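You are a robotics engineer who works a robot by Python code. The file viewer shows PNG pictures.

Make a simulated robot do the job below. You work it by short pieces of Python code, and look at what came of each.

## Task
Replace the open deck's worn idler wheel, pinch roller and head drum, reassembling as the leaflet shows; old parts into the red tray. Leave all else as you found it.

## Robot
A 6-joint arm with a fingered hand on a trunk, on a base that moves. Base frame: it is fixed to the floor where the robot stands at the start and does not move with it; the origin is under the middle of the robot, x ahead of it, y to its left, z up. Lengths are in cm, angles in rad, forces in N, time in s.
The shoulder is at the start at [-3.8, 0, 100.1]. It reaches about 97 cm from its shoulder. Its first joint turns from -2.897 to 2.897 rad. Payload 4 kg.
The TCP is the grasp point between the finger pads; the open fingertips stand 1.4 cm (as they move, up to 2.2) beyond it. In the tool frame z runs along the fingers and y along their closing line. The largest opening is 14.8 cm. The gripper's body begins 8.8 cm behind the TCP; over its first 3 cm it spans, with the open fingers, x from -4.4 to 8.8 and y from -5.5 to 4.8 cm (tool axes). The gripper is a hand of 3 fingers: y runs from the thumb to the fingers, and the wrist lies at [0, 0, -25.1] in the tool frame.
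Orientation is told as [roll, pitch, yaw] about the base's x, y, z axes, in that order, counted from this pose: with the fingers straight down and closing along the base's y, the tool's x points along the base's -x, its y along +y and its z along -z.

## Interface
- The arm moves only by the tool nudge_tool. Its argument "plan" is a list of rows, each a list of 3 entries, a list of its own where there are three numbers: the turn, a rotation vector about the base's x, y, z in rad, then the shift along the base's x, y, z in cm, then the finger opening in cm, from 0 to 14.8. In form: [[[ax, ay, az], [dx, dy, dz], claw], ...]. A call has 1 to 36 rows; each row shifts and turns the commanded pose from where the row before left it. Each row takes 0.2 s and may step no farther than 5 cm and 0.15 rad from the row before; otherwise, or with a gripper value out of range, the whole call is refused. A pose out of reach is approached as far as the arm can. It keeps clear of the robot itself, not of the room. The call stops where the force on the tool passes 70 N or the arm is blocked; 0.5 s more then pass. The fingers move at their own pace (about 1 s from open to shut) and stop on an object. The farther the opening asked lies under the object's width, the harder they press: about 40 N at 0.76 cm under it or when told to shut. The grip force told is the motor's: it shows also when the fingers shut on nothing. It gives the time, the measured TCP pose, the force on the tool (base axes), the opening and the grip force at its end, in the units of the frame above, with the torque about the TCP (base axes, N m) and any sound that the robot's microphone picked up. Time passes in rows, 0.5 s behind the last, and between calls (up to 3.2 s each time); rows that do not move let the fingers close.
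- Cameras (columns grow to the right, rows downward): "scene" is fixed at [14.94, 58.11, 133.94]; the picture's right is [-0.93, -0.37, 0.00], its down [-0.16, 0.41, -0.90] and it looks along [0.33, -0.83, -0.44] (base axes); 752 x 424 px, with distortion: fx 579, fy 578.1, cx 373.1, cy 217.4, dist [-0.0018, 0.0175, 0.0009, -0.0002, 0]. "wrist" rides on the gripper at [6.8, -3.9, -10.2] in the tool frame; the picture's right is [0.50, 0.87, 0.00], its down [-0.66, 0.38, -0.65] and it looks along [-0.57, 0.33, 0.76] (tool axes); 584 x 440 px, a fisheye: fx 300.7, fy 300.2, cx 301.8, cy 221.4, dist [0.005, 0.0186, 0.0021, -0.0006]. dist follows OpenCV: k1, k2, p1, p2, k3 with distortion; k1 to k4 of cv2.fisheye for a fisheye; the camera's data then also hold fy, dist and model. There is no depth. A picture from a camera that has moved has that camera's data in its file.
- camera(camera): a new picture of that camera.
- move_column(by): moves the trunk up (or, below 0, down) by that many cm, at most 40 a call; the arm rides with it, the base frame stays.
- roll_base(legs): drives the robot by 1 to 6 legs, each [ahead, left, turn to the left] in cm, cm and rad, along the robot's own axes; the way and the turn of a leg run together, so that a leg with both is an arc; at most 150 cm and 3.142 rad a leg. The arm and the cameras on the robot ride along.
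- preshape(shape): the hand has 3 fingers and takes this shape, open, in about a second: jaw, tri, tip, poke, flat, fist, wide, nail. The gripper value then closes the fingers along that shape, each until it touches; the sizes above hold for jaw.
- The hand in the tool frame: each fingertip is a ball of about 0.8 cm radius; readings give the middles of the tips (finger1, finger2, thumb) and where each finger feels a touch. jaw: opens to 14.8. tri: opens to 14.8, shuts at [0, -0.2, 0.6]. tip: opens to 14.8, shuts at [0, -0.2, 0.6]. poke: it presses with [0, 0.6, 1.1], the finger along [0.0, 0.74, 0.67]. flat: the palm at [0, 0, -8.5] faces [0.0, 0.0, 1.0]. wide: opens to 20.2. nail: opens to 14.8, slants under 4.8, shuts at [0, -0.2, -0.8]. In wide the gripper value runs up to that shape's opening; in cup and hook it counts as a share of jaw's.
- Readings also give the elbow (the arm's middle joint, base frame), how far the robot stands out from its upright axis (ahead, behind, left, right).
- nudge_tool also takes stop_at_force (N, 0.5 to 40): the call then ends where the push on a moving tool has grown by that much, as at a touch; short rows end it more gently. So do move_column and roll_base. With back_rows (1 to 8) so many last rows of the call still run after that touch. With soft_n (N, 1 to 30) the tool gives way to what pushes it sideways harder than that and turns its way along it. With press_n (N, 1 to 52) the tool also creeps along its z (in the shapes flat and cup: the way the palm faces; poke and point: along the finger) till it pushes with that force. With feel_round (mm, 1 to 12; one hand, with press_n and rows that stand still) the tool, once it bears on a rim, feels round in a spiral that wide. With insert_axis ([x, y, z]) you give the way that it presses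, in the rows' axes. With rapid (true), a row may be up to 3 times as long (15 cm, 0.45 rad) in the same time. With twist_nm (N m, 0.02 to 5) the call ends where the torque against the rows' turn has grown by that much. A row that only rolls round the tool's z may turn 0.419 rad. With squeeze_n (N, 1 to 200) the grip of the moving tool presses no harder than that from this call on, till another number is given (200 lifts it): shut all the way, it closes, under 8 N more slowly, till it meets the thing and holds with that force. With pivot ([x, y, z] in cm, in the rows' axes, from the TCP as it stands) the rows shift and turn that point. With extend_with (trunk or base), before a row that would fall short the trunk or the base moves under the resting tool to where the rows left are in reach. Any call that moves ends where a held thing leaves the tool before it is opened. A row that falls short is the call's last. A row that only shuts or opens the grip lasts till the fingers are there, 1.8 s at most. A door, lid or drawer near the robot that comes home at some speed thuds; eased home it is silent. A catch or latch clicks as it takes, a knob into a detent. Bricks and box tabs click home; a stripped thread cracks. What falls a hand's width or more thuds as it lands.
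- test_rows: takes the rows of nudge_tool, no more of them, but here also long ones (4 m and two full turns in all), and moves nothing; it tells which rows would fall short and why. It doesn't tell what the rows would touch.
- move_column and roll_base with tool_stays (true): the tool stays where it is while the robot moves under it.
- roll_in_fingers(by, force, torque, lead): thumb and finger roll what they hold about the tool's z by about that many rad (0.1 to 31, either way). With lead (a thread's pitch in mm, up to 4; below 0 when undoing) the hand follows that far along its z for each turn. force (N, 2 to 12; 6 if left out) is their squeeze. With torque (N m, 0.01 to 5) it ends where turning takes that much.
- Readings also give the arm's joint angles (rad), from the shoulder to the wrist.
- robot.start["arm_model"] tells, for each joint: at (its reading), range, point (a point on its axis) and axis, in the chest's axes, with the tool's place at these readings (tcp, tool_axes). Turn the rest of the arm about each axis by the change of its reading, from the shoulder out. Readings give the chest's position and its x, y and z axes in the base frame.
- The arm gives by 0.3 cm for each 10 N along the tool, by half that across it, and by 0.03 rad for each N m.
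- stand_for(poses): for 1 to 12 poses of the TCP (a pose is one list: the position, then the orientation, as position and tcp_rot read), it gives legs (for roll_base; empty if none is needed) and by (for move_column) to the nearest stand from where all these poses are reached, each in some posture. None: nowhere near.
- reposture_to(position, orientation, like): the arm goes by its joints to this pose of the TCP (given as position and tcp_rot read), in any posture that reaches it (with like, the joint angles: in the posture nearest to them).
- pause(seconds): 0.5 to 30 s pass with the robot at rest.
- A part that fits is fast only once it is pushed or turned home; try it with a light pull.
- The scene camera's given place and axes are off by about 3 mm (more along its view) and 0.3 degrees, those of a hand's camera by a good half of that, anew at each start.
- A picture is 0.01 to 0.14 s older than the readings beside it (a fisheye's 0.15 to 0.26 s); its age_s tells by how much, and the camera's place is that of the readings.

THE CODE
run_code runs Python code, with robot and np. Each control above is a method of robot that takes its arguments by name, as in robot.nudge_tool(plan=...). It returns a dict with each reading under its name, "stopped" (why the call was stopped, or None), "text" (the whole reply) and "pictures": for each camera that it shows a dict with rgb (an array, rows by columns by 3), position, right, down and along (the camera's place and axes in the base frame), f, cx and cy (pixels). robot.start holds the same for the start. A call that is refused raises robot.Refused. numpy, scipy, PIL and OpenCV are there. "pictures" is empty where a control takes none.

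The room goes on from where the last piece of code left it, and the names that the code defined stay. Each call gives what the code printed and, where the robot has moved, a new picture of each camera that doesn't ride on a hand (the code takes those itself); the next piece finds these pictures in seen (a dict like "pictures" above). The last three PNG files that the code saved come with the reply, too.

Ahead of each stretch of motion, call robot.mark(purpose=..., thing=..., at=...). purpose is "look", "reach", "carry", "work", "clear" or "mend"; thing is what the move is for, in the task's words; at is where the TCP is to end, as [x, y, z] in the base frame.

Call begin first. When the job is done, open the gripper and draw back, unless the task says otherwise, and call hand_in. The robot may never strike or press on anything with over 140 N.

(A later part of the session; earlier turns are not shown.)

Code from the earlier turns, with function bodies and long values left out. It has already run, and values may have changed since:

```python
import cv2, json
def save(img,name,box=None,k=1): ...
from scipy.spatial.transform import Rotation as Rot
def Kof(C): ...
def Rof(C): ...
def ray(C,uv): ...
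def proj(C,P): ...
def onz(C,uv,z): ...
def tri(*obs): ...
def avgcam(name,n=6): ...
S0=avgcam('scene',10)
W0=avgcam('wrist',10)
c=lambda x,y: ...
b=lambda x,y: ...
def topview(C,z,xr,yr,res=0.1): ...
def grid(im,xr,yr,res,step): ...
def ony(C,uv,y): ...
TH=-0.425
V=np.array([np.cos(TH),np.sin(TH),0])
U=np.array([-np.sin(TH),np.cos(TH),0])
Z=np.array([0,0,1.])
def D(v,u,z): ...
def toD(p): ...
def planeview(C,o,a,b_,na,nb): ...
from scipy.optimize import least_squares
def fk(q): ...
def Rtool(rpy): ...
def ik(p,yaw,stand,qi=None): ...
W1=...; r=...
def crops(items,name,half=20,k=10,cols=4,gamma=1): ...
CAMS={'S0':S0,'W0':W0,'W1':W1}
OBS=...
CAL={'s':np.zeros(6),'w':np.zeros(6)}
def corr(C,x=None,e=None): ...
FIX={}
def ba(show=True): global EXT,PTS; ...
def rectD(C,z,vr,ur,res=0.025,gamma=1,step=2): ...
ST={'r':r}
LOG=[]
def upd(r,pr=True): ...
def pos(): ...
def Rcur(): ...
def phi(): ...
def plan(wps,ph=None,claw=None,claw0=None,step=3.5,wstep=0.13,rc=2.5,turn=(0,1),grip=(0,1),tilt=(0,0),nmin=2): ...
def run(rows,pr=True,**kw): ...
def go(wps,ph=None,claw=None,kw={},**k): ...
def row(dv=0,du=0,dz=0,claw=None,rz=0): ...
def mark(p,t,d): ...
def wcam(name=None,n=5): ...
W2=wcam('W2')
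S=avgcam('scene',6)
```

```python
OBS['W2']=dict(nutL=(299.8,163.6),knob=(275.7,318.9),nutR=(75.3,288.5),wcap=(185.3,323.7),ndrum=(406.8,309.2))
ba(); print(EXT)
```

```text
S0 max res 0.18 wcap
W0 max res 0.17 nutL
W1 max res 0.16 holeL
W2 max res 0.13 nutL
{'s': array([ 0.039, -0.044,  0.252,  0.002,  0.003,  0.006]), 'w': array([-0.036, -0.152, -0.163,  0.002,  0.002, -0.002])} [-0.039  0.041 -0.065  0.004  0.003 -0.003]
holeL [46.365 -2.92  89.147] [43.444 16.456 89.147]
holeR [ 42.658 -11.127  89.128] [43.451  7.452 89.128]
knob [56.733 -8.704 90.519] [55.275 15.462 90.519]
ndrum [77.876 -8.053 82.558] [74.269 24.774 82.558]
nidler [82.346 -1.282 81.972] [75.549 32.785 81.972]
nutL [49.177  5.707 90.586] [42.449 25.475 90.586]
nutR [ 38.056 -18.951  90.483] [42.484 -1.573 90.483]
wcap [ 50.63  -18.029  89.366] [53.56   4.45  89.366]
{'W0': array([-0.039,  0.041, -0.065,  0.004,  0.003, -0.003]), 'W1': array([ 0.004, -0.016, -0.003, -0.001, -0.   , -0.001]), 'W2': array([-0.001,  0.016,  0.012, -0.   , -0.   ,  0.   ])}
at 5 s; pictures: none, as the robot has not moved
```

```python
go([(42.45,25.48,90.65)],-1.047,3.7,step=1.2,kw=dict(stop_at_force=5))
if not ST['r']['stopped']:
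    run([row(claw=0),row(claw=0),row(claw=0)],squeeze_n=10)
print(ST['r']['text'])
W=wcam('W3'); save(W['rgb'],'a.png',(150,100,450,340),4)
```

```text
t 7.9 D [42.63 25.48 90.69] rot [-0.002 -0.004 -1.05 ] F [0.6 0.2 0.3] T [0.02 0.04 0.01] w 3.8 g 0.1 tips [[2.26, 1.35, 0.68], [-2.25, 1.27, 0.62], [0.08, -2.57, 0.56]] stop stopped in row 5: the force on the tool changed by as much as was asked; the commanded pose now lies on the row's line, as far along as the tool got ["joints allow a turn about the tool's z of: [2.967, -2.967]", "stopped in row 5: the force on the tool changed by as much as was asked; the commanded pose now lies on the row's line, as far along as the tool got"]
t: 7.9
position: [49.34, 5.64, 90.69]
tcp_rot: [-0.002, -0.004, -1.475]
ft_force: [0.6, -0.1, 0.3]
ft_torque: [0.04, 0.03, 0.01]
grip_width: 3.8
grasp_force: 0.1
shape: tip
fingertips: [[2.26, 1.35, 0.68], [-2.25, 1.27, 0.62], [0.08, -2.57, 0.56]]
joint angles: [-0.499, -0.068, 0.0, 2.227, -0.133, 0.815, 0.063]
elbow: [21.83, 2.3, 136.68]
joints allow a turn about the tool's z of: [2.967, -2.967]
trunk travel left (down, up): [-15.0, 16.7]
robot x, y, heading: [17.37, 3.29, -0.424]
stands out: [34.3, 31.6, 35.6, 26.0]
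chest position: [11.24, 6.16, 100.67]
chest axes: [[0.8933, -0.4044, -0.196], [0.4124, 0.911, 0.0], [0.1786, -0.0809, 0.9806]]
stopped in row 5: the force on the tool changed by as much as was asked; the commanded pose now lies on the row's line, as far along as the tool got
at 8 s; pictures: scene, a.png
```

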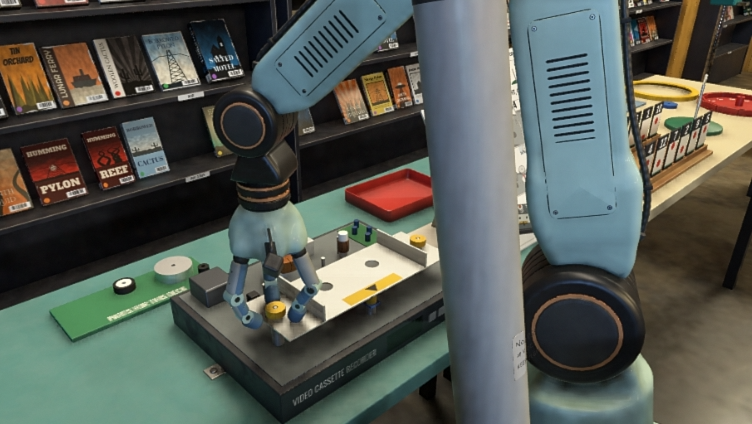

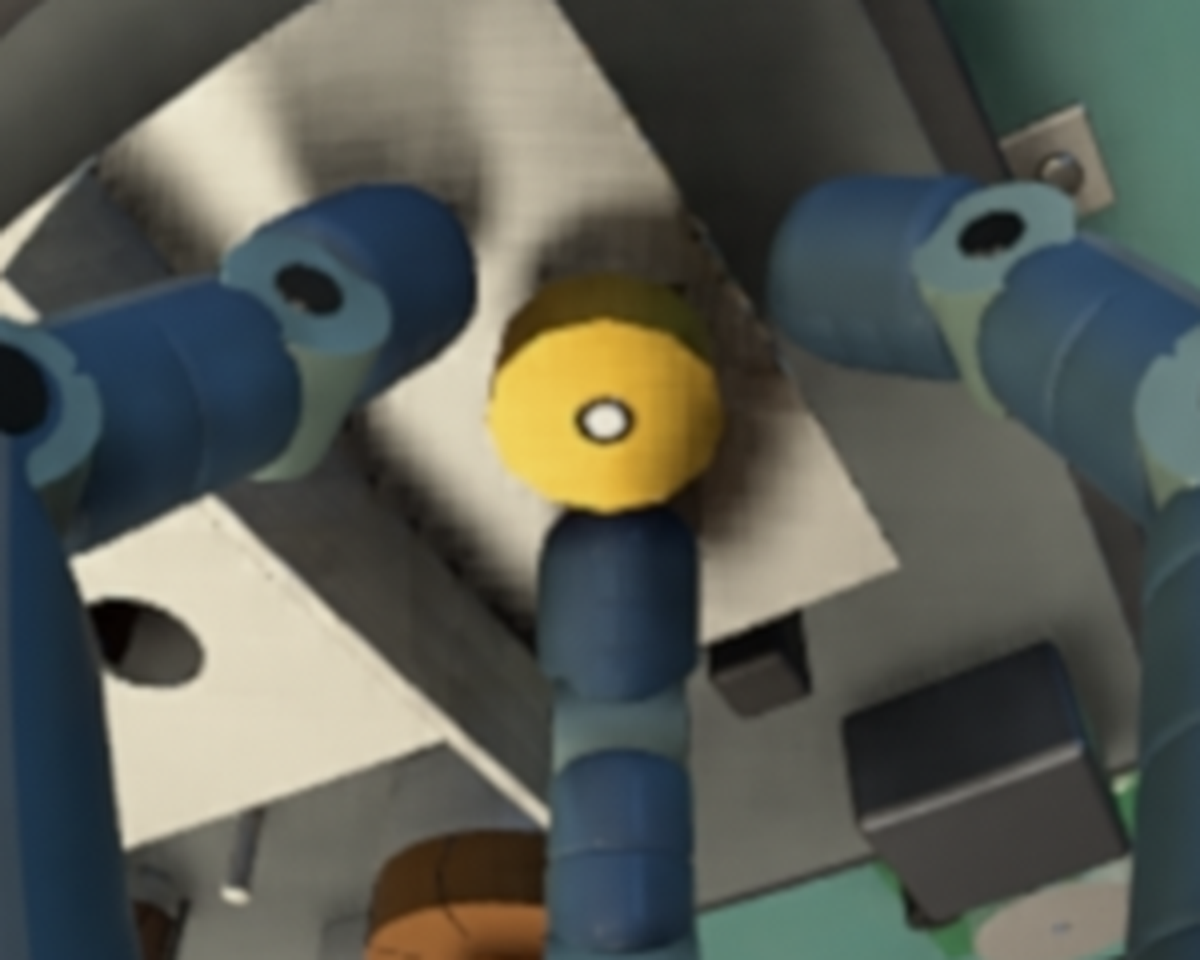

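```python
OBS['W3']=dict(nutL=(150+605/4-.4,100+420/4-.4))
print(toD(onz(corr(W),OBS['W3']['nutL'],90.55)))
mark('work',"left nut of the carriage plate",(42.45,25.48,90.8))
run([row(-0.16,0,0.12,claw=3.4),row(claw=0),row(claw=0),row(claw=0)],squeeze_n=10)
print(ST['r']['text'])
W=wcam(); save(W['rgb'],'a.png',(150,100,450,340),4)
```

```text
[42.455 25.474 90.55 ]
t 9.7 D [42.38 25.63 90.84] rot [-0.002 -0.004 -1.05 ] F [ 1.7 -0.  -0.2] T [-0.01 -0.02 -0.01] w 2.66 g 7.1 tips [[1.48, 0.78, 0.34], [-1.67, 0.99, 0.49], [0.01, -1.75, 0.44]] stop None ['mean force: [1.05, -0.99, 0.29]', 'touch: [[0.95, 0.73, 0.43], [-1.35, 0.71, 0.45], [-0.15, -1.09, 0.39]]', "joints allow a turn about the tool's z of: [2.967, -2.967]"]
t: 9.7
position: [49.18, 5.87, 90.84]
tcp_rot: [-0.002, -0.004, -1.475]
ft_force: [1.5, -0.7, -0.2]
mean force: [1.05, -0.99, 0.29]
ft_torque: [-0.02, -0.01, -0.01]
grip_width: 2.66
grasp_force: 7.1
shape: tip
fingertips: [[1.48, 0.78, 0.34], [-1.67, 0.99, 0.49], [0.01, -1.75, 0.44]]
touch: [[0.95, 0.73, 0.43], [-1.35, 0.71, 0.45], [-0.15, -1.09, 0.39]]
joint angles: [-0.503, -0.075, 0.0, 2.231, -0.134, 0.817, 0.065]
elbow: [21.83, 1.9, 136.92]
joints allow a turn about the tool's z of: [2.967, -2.967]
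trunk travel left (down, up): [-15.0, 16.7]
robot x, y, heading: [17.37, 3.29, -0.424]
stands out: [33.9, 31.6, 35.5, 26.0]
chest position: [11.25, 6.15, 100.67]
chest axes: [[0.8933, -0.4044, -0.1962], [0.4124, 0.911, 0.0], [0.1787, -0.0809, 0.9806]]
at 10 s; pictures: scene, a.png
```

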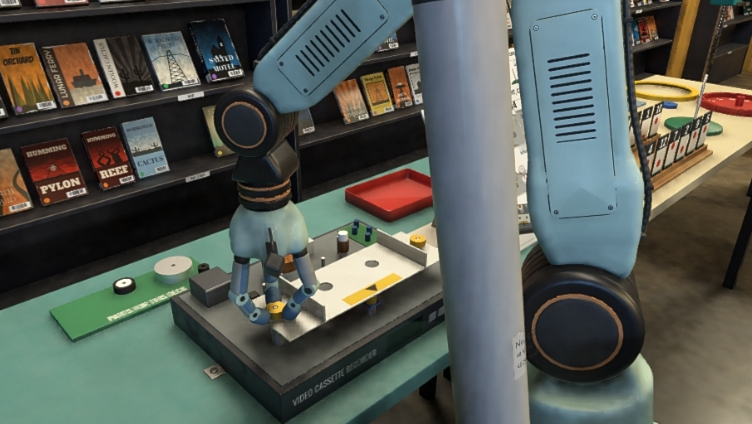

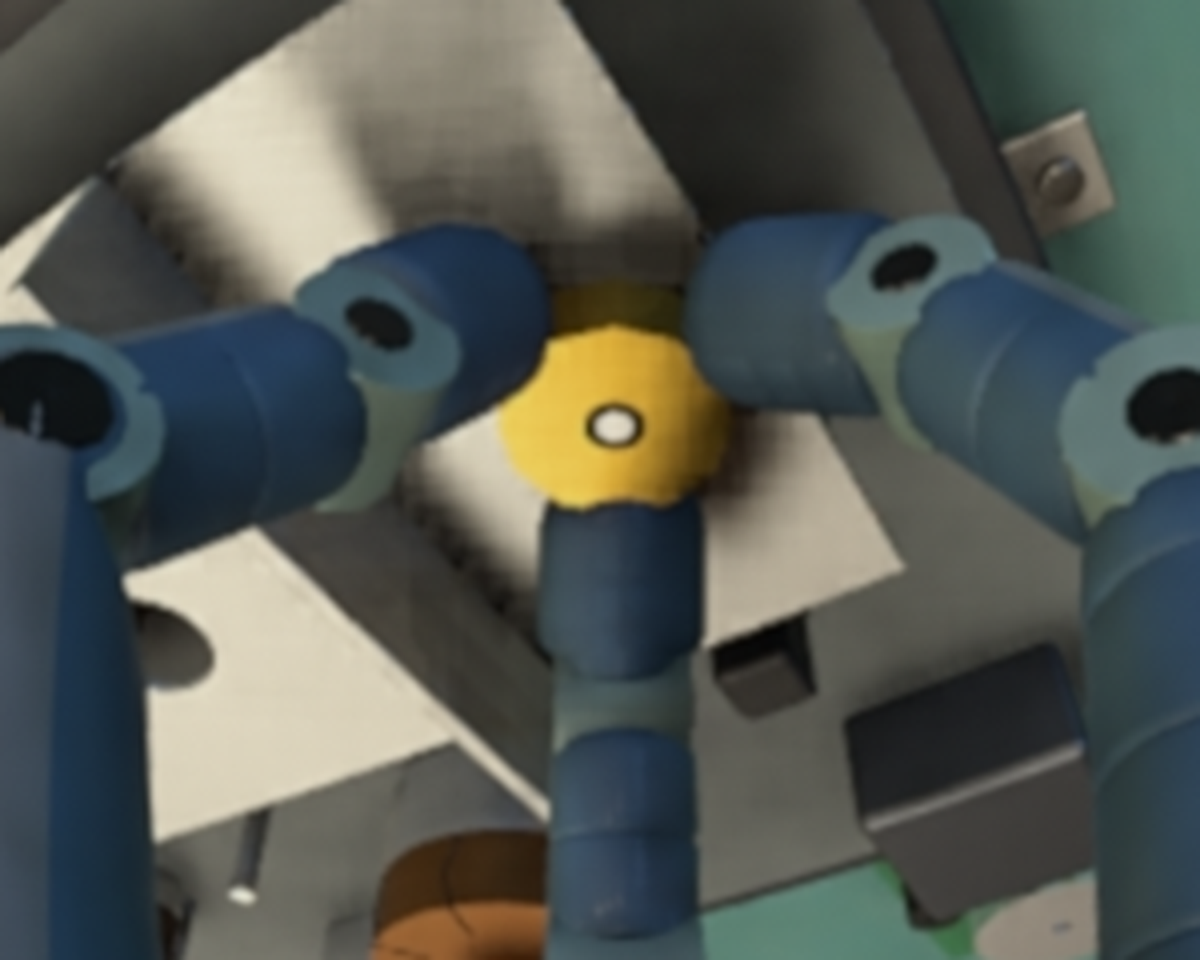

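```python
run([row(0.03,-0.08,-0.15,claw=3.1),row(claw=3.1)])
r=upd(robot.roll_in_fingers(by=-12.6,force=10,lead=-1.5)); print(r['text'])
W=wcam(); save(W['rgb'],'a.png',(150,100,450,340),4)
```

```text
t 10.5 D [42.34 25.5  90.75] rot [-0.002 -0.002 -1.05 ] F [-0.2  0.7  0.2] T [0.   0.01 0.  ] w 3.07 g 0.1 tips [[1.69, 0.9, 0.43], [-1.83, 1.12, 0.54], [0.0, -1.87, 0.41]] stop None ["joints allow a turn about the tool's z of: [2.967, -2.967]"]
t 43.3 D [42.56 25.42 92.09] rot [ 0.023  0.037 -1.161] F [ 0.  -1.  -0.1] T [-0.01  0.   -0.01] w 0.6 g 10.0 tips [[1.08, 0.56, 0.72], [-1.34, 0.83, 0.65], [0.01, -1.09, 0.68]] stop the grip shut on nothing ['mean force: [-0.71, 0.23, -0.7]', 'touch: [[1.02, 0.46, 1.61], [-1.33, 0.47, 1.51], [0.0, -1.24, 1.5]]', 'fingers rolled: -1.868', 'strokes: 2', 'stopped: the grip shut on nothing']
t: 43.3
position: [49.25, 5.61, 92.09]
tcp_rot: [0.023, 0.037, -1.586]
ft_force: [-0.4, -0.9, -0.1]
mean force: [-0.71, 0.23, -0.7]
ft_torque: [-0.01, 0.01, -0.01]
grip_width: 0.6
grasp_force: 10.0
shape: tip
fingertips: [[1.08, 0.56, 0.72], [-1.34, 0.83, 0.65], [0.01, -1.09, 0.68]]
touch: [[1.02, 0.46, 1.61], [-1.33, 0.47, 1.51], [0.0, -1.24, 1.5]]
joint angles: [-0.471, -0.112, 0.0, 2.229, -0.073, 0.826, 0.103]
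elbow: [20.21, 1.63, 136.95]
trunk travel left (down, up): [-15.0, 16.7]
robot x, y, heading: [17.37, 3.29, -0.424]
stands out: [33.8, 31.6, 35.6, 26.0]
chest position: [11.24, 6.16, 100.67]
chest axes: [[0.8933, -0.4044, -0.196], [0.4124, 0.911, 0.0], [0.1786, -0.0809, 0.9806]]
fingers rolled: -1.868
strokes: 2
stopped: the grip shut on nothing
at 43 s; pictures: scene, a.png
```

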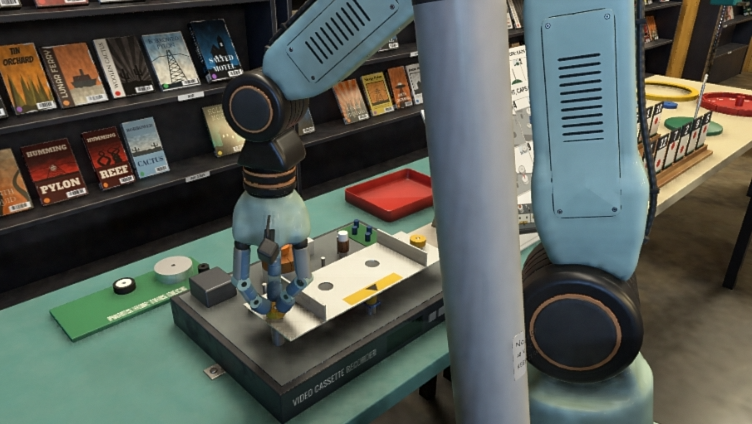

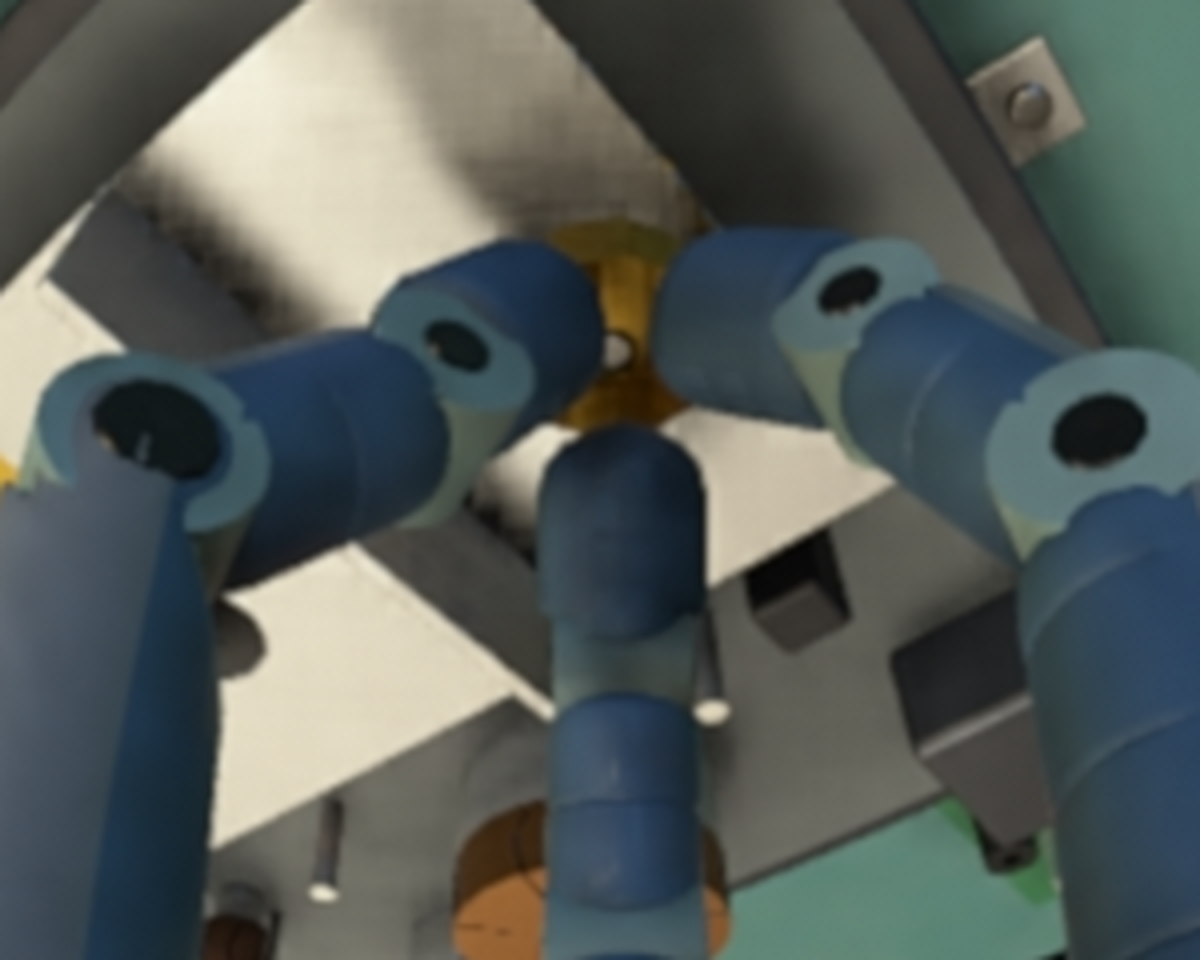

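```python
def toolcam(C=None):
    C=dict(W2); C['position']=np.array([6.8,-3.9,-10.2])
    Rt=Rtool(W2['r']['tcp_rot'])
    for k in ('right','down','along'): C[k]=Rt.T@W2[k]
    C['position']=Rt.T@(W2['position']-np.array(W2['r']['position']))
    return corr(C)
TC=toolcam(); print(TC['position'],TC['along'])
def fplane(uv,az,off):
    e=np.array([np.cos(az),np.sin(az),0]); n=np.array([-e[1],e[0],0])
    if n@TC['position']<0: n=-n
    d=ray(TC,uv); t=(off-TC['position']@n)/(d@n); p=TC['position']+t*d; return np.array([p@e,p[2]]).round(2)
for off in (0.7,0.9):
  print('off',off)
  for lab,th_,f1 in [('open',[b(205,385),b(235,256)],[b(1023,387),b(982,256)]),('4.14',[b(282,390),b(455,350)],[b(911,397),b(770,329)]),('2.66',[(150+50/4,100+398/4),(150+380/4,100+323/4)],[(150+1180/4,100+405/4),(150+903/4,100+266/4)])]:
    print(lab,[fplane(p,-np.pi/2,off) for p in th_],[fplane(p,np.pi/6,off) for p in f1])
S=avgcam('scene',6); save(S['rgb'],'b.png',(220,240,340,360),8)
save(W['rgb'],'a.png',None,2)
```

```text
[  6.899  -3.956 -10.111] [-0.567  0.326  0.756]
off 0.7
open [array([ 6.73, -4.24]), array([ 7.97, -1.07])] [array([ 6.92, -4.5 ]), array([ 8.06, -1.31])]
4.14 [array([ 5.71, -3.72]), array([ 3.49, -1.04])] [array([ 5.45, -3.8 ]), array([ 3.94, -0.71])]
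2.66 [array([ 5.07, -3.55]), array([ 2.79, -0.94])] [array([ 5.14, -3.74]), array([ 3.59, -0.6 ])]
off 0.9
open [array([ 6.64, -4.43]), array([ 7.84, -1.36])] [array([ 6.83, -4.69]), array([ 7.93, -1.6 ])]
4.14 [array([ 5.65, -3.93]), array([ 3.5 , -1.34])] [array([ 5.41, -4.  ]), array([ 3.94, -1.01])]
2.66 [array([ 5.03, -3.76]), array([ 2.83, -1.23])] [array([ 5.11, -3.95]), array([ 3.61, -0.91])]
at 43 s; pictures: b.png, a.png
```

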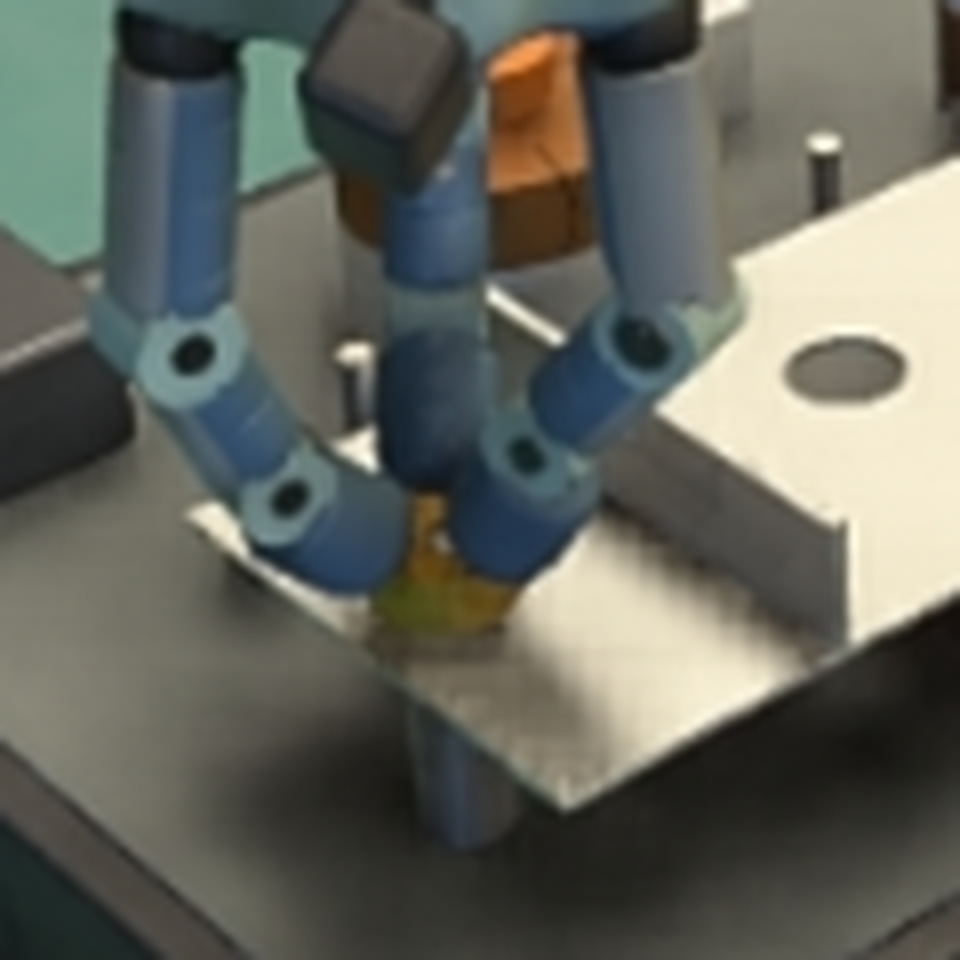

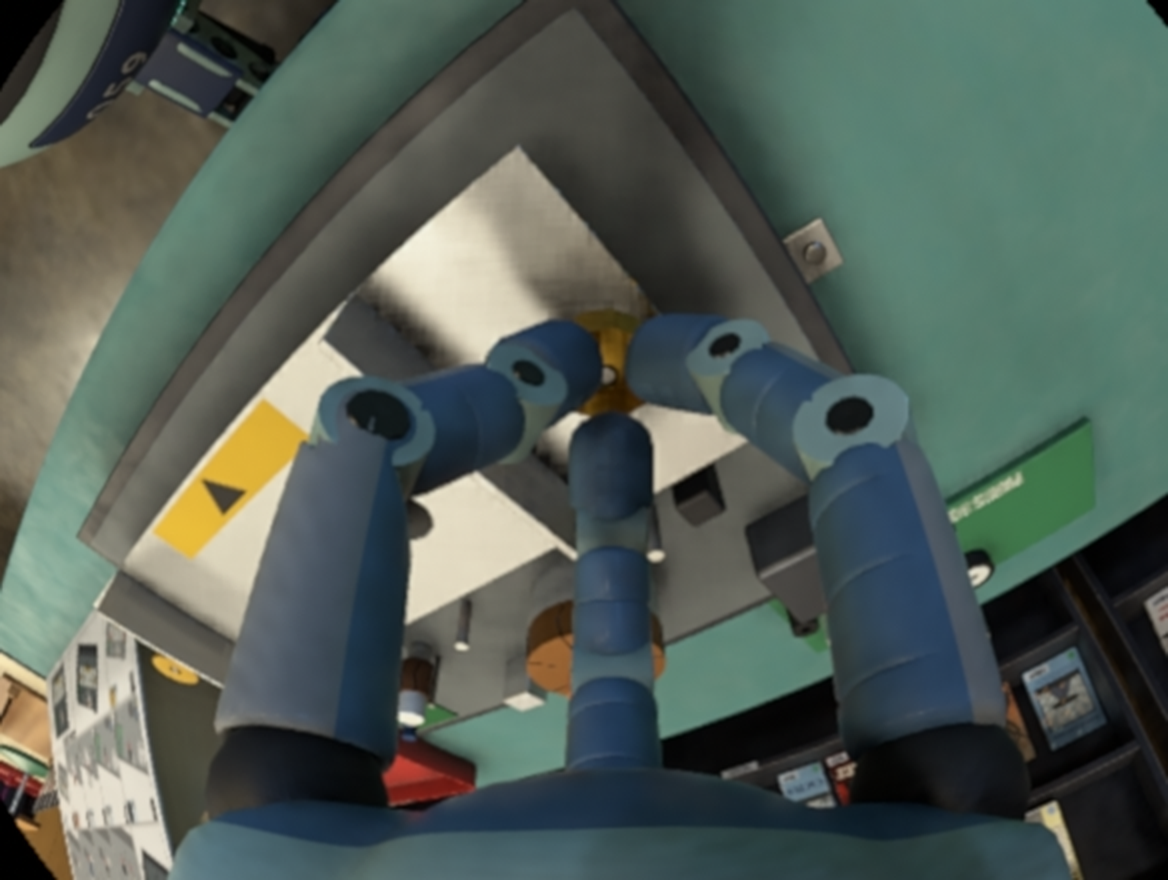

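```python
mark('mend',"left nut of the carriage plate",(42.45,25.48,94.2))
ST['claw']=1.0
go([(42.45,25.48,94.2)],-1.047,2.5,step=1.2,grip=(0.3,1))
upd(robot.preshape(shape='jaw')); ST['claw']=14.8
run([row(claw=3.6)])
W=wcam('W4'); save(W['rgb'],'a.png',None,2)
S=avgcam('scene',6); save(S['rgb'],'b.png',(220,220,340,340),8)
```

```text
t 44.2 D [42.55 25.39 94.28] rot [ 0.003 -0.001 -1.047] F [-0.9  0.3 -0.7] T [-0.   -0.01  0.  ] w 2.26 g 0.2 tips [[1.69, 1.01, 0.56], [-1.72, 1.0, 0.63], [-0.02, -2.03, 0.63]] stop None ["joints allow a turn about the tool's z of: [2.967, -2.967]"]
t 45.1 D [42.55 25.4  94.27] rot [ 0.003 -0.001 -1.049] F [-0.4  0.2 -0.9] T [-0.01  0.   -0.01] w 14.28 g 0.1 tips [[7.0, 3.95, 0.7], [-6.98, 4.16, 0.68], [0.05, -8.12, 0.56]] stop None []
t 47.9 D [42.55 25.4  94.27] rot [ 0.003 -0.001 -1.049] F [-0.   0.1 -0.5] T [0.03 0.01 0.  ] w 3.42 g 0.1 tips [[2.13, 1.2, 0.58], [-2.18, 1.2, 0.58], [0.03, -2.63, 0.7]] stop None ['mean force: [0.02, 0.21, 0.21]', "joints allow a turn about the tool's z of: [2.967, -2.967]"]
at 48 s; pictures: scene, a.png, b.png
```

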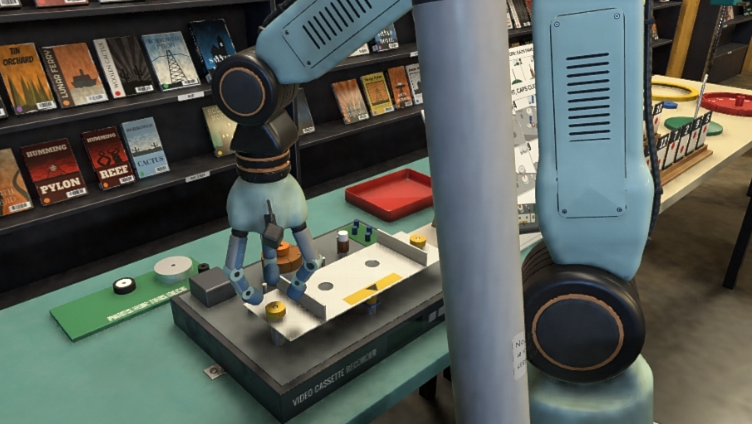

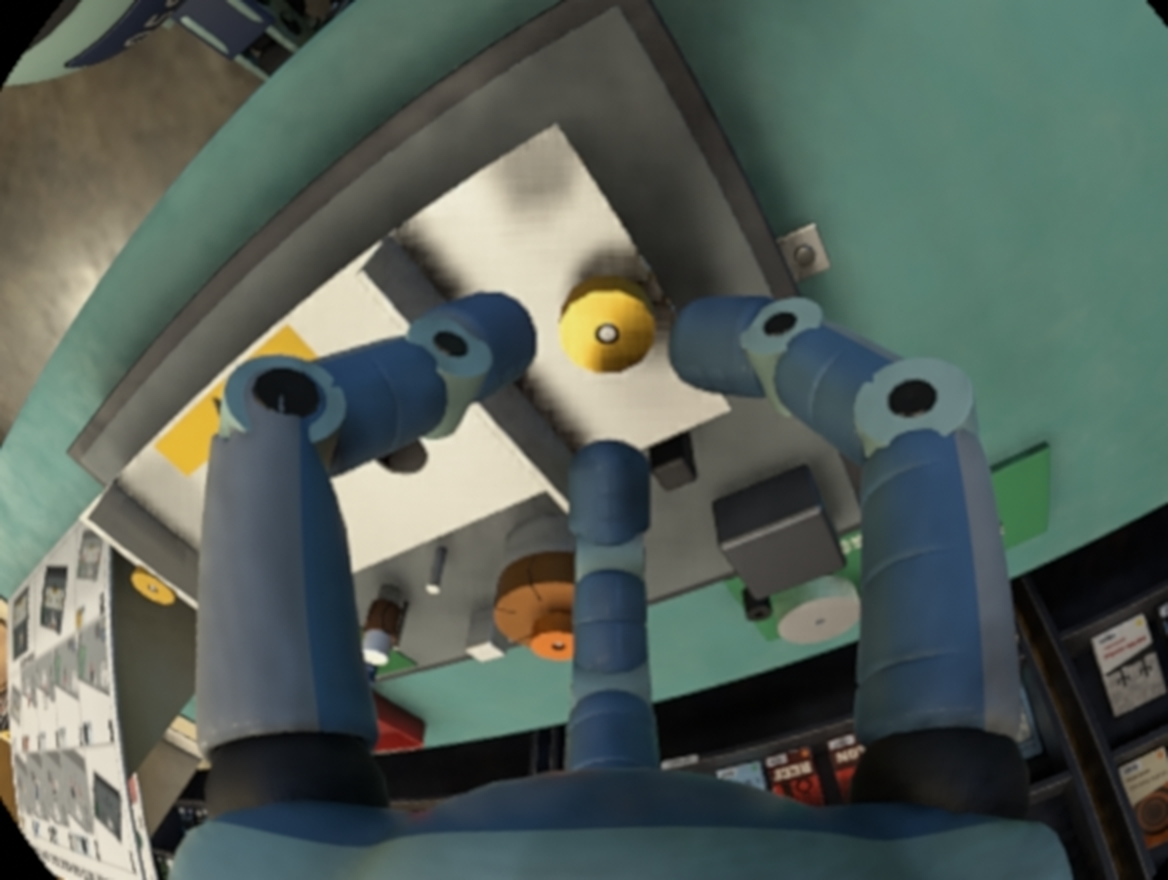

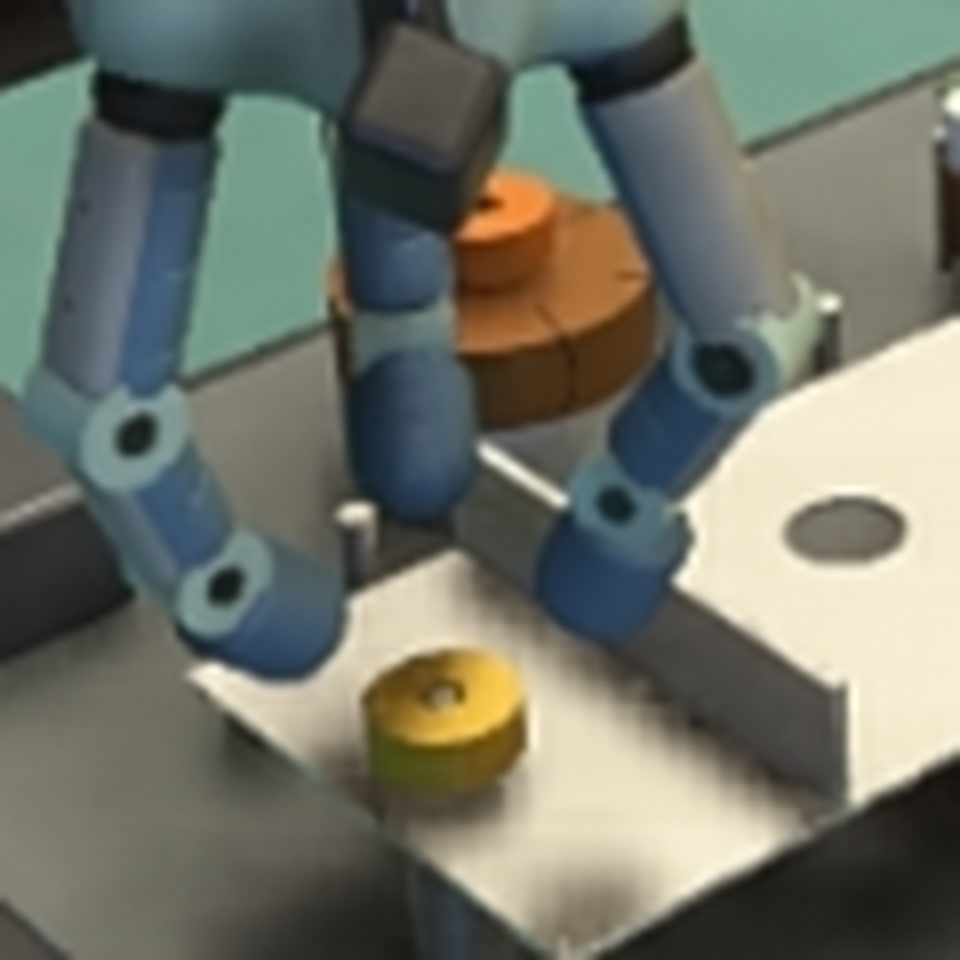

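```python
def circ(c_,r_,n=48): 
    a=np.linspace(0,2*np.pi,n,endpoint=False); return np.array([D(c_[0]+r_*np.cos(t),c_[1]+r_*np.sin(t),c_[2]) for t in a])
its=[]
for n in ('W2','W3','W4'):
    C=corr(CAMS[n]); its.append((C,proj(C,D(42.455,25.475,90.3))[0],n,np.r_[proj(C,circ((42.455,25.475,90.57),1.27)),proj(C,circ((42.455,25.475,89.15),1.27,24)),proj(C,circ((42.455,25.475,90.57),.3,12))]))
crops(its,'a.png',half=36,k=7,cols=3)
crops([(S0,(275,309),'before'),(S,(275,309),'now')],'b.png',half=18,k=16,cols=2)
print('fin',toD(tri((corr(S0),(230+472/5,160+733/5)),(corr(W2),b(366,265)))[0]),toD(tri((corr(S0),(230+232/5,160+570/5)),(corr(W1),b(847,314)))[0]))
```

```text
fin [37.438 21.481 91.19 ] [47.446 21.702 91.627]
at 48 s; pictures: a.png, b.png
```

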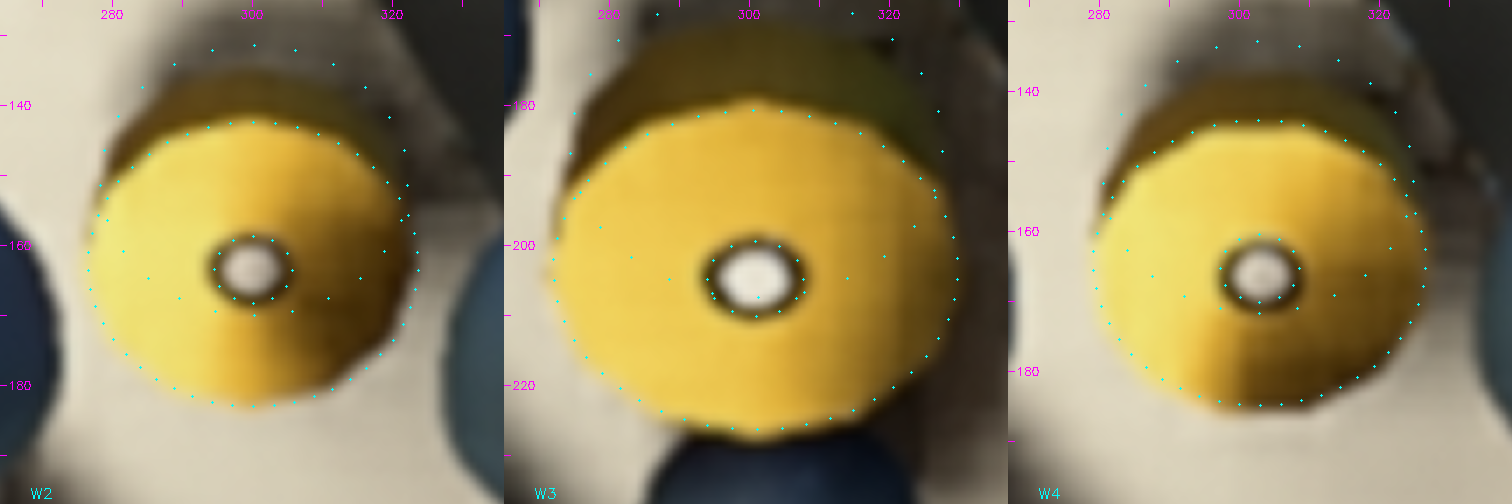

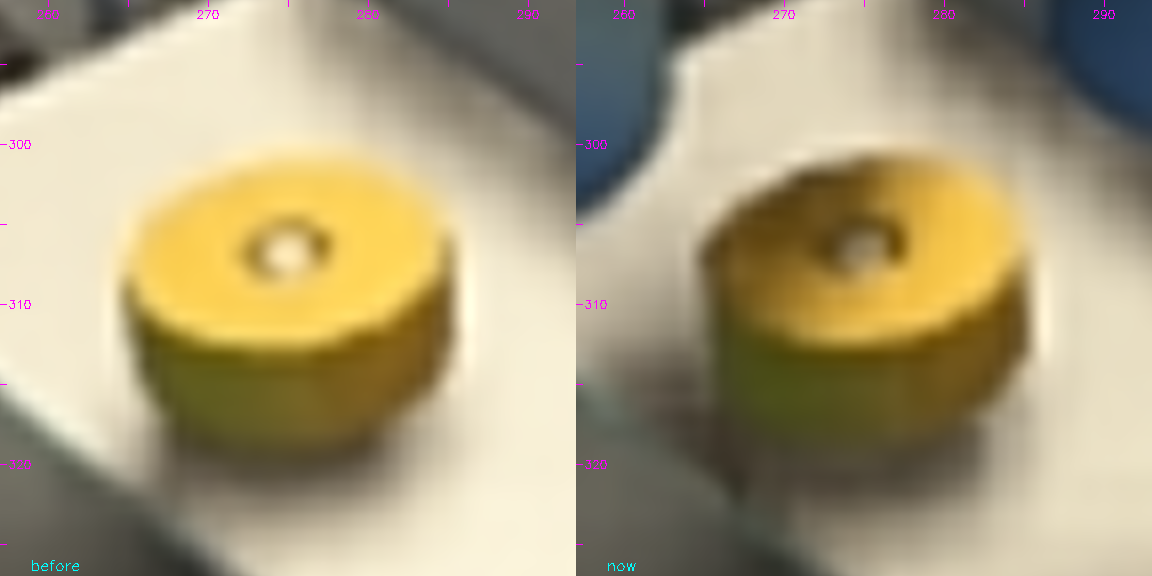

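```python
def spin(a,claw=None,st=0.40):
    n=int(np.ceil(abs(a)/st)); return [row(rz=a/n,claw=claw) for _ in range(n)]
def q6(): return ST['r']['joint angles'][6]
mark('work',"left nut of the carriage plate",(42.45,25.48,92.1))
rows=spin(-2.7); 
for i,x in enumerate(rows): x[2]=float(3.6+(0.7-3.6)*min(1,(i+1)/4))
ST['claw']=0.7
rows+=[row(-0.05,0.04,-0.9),row(0,0,-0.6),row(0,0,-0.35)]
run(rows); print(q6())
run([row(),row(),row(),row()],press_n=8)
z0=pos()[2]
run(spin(5.4),press_n=8,twist_nm=0.35); print(q6(),pos()[2]-z0)
W=wcam(); save(W['rgb'],'a.png',(150,100,450,340),4)
S=avgcam('scene',6); save(S['rgb'],'b.png',(220,240,340,360),8)
```

```text
t 50.3 D [42.38 25.49 92.22] rot [-0.004  0.     2.534] F [-0.3  0.3  0.7] T [ 0.02 -0.05  0.02] w 0.69 g 0.1 tips [[0.98, 0.52, 0.58], [-1.07, 0.56, 0.63], [0.01, -1.13, 0.6]] stop None ["joints allow a turn about the tool's z of: [0.175, -5.76]"]
2.754
t 51.4 D [42.35 25.38 92.06] rot [-0.005  0.002  2.536] F [-0.  -0.7  8.4] T [-0.04 -0.04 -0.02] w 0.79 g 0.1 tips [[0.91, 0.55, 0.53], [-1.17, 0.65, 0.65], [0.01, -1.13, 0.6]] stop None ['mean force: [-0.26, -0.54, 5.06]', 'touch: [[0.66, 0.58, 1.43], [-0.78, 0.75, 1.5], [0.34, -1.23, 1.52]]', "joints allow a turn about the tool's z of: [0.175, -5.76]"]
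t 54.7 D [42.51 25.61 92.15] rot [-0.003 -0.002  1.652] F [3.  5.2 9.2] T [-0.03  0.02 -0.01] w 0.69 g 0.1 tips [[0.98, 0.53, 0.48], [-0.77, 0.79, 0.59], [0.03, -1.17, 0.55]] stop None ['touch: [[0.83, 0.61, 1.37], [-0.61, 0.64, 1.5], [0.08, -1.3, 1.46]]', "joints allow a turn about the tool's z of: [5.585, -0.349]"]
-2.641 0.09000000000000341
at 55 s; pictures: scene, a.png, b.png
```

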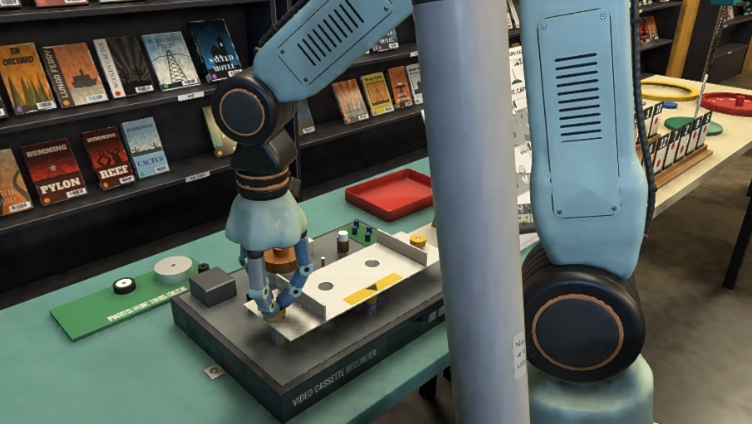

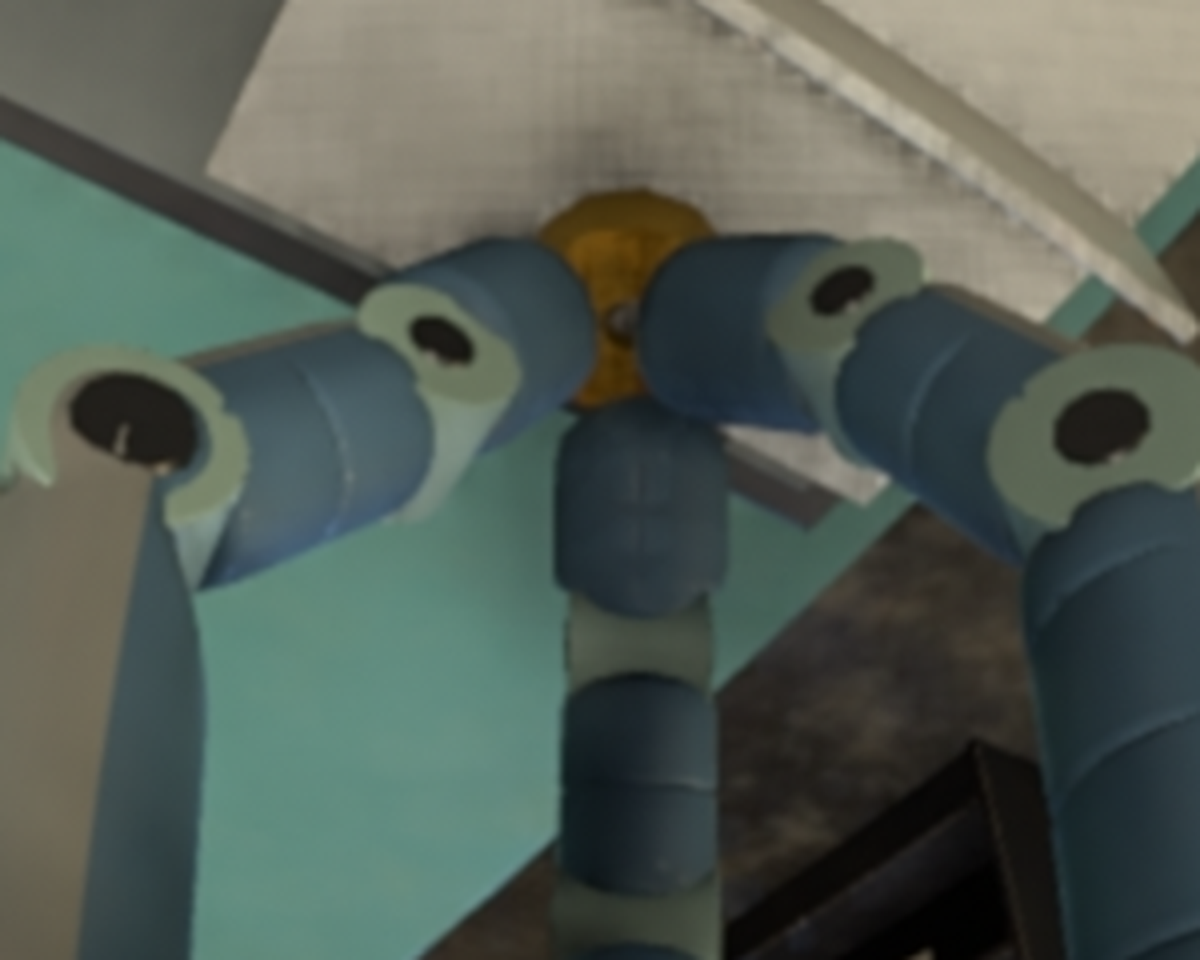

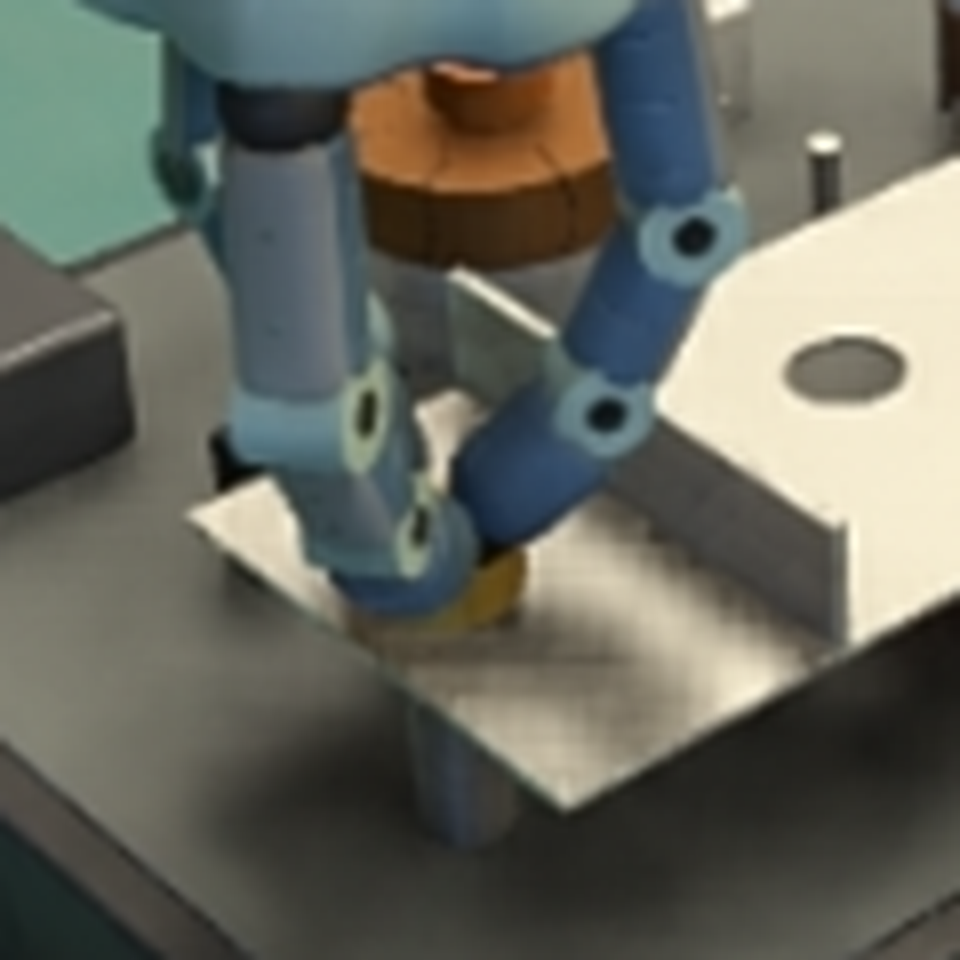

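```python
def touchz():
    r=ST['r']; t=r.get('touch')
    if not t: return None
    t=np.array([x for x in t if x is not None and len(x)==3],float)
    return (np.array(r['position'])+t@Rtool(r['tcp_rot']).T)[:,2].round(2)
def topstroke(a,pn=8,lift=0.55,tw=0.35,pr=False):
    rows=[row(dz=lift)]+spin(-a)+[row(dz=-(lift-0.3))]
    run(rows,pr=pr)
    run([row(),row()],press_n=pn,pr=pr); z0=touchz()
    r=run(spin(a),press_n=pn,twist_nm=tw,pr=pr); print('stroke',z0,'->',touchz(),pos().round(2),toD(r['ft_force']).round(1),r['ft_torque'],r['stopped'],r.get('sound'),r['t'])
    return r
for i in range(2):
    r=topstroke(5.4,pr=True)
    if r['stopped']: break
W=wcam(); save(W['rgb'],'a.png',(150,100,450,340),4)
S=avgcam('scene',6); save(S['rgb'],'b.png',(220,240,340,360),8)
```

```text
t 58.6 D [42.32 25.51 92.29] rot [0.003 0.003 2.532] F [ 0.7 -0.1  0.8] T [-0.01 -0.02  0.01] w 0.79 g 0.1 tips [[1.05, 0.49, 0.65], [-1.02, 0.61, 0.6], [0.08, -1.14, 0.48]] stop None ['touch: [-, -, [0.22, -1.17, 1.52]]', "joints allow a turn about the tool's z of: [0.175, -5.76]"]
t 59.3 D [42.34 25.54 92.27] rot [0.    0.003 2.534] F [-0.2  0.2  9.1] T [-0.01 -0.06 -0.03] w 0.73 g 0.0 tips [[0.84, 0.63, 0.49], [-1.02, 0.61, 0.6], [-0.02, -0.98, 0.51]] stop None ['mean force: [0.15, 0.05, 5.98]', 'touch: [[0.8, 0.48, 1.5], -, [0.2, -1.27, 1.43]]', "joints allow a turn about the tool's z of: [0.175, -5.76]"]
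t 62.6 D [42.53 25.5  92.4 ] rot [-0.003 -0.004  1.649] F [ 3.7 -0.2  8.4] T [-0.09 -0.03  0.03] w 0.77 g 0.1 tips [[1.1, 0.39, 0.57], [-0.45, 0.43, 0.28], [-0.06, -0.89, 0.48]] stop None ['touch: [[0.79, 0.61, 1.45], -, -]', "joints allow a turn about the tool's z of: [5.585, -0.349]"]
stroke [90.77 90.84] -> [90.95] [42.53 25.5  92.4 ] [ 3.7 -0.2  8.4] [-0.09, 0.01, 0.03] None None 62.6
t 66.2 D [42.35 25.51 92.21] rot [-0.004 -0.002  2.529] F [ 0.5 -1.3  3.3] T [-0.04  0.01 -0.01] w 0.71 g 0.0 tips [[1.17, 0.58, 0.62], [-1.01, 0.55, 0.62], [-0.06, -1.14, 0.58]] stop None ['touch: [[0.86, 0.63, 1.5], [-0.68, 0.78, 1.5], -]', "joints allow a turn about the tool's z of: [0.175, -5.76]"]
t 67.1 D [42.43 25.52 92.27] rot [-0.003  0.002  2.53 ] F [ 2.2 -0.4  6.5] T [-0.03 -0.09 -0.03] w 0.84 g 0.0 tips [[0.95, 0.66, 0.49], [-0.88, 0.6, 0.51], [-0.06, -1.14, 0.58]] stop None ['mean force: [0.28, -1.32, 6.26]', 'touch: [[0.74, 0.6, 1.53], -, [0.32, -1.23, 1.46]]', "joints allow a turn about the tool's z of: [0.175, -5.76]"]
t 70.4 D [42.4  25.32 92.33] rot [0.001 0.005 1.649] F [ 0.9 -4.3  9.6] T [-0.05  0.02 -0.04] w 0.79 g 0.0 tips [[0.98, 0.7, 0.66], [-0.8, 0.79, 0.59], [-0.03, -1.31, 0.55]] stop None ['touch: [[1.01, 0.31, 1.54], [-0.92, 0.28, 1.47], [0.07, -1.45, 1.5]]', "joints allow a turn about the tool's z of: [5.585, -0.349]"]
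stroke [90.74 90.81] -> [90.8  90.86 90.83] [42.4  25.32 92.33] [ 0.9 -4.3  9.6] [-0.04, 0.04, -0.04] None None 70.4
at 70 s; pictures: scene, a.png, b.png
```

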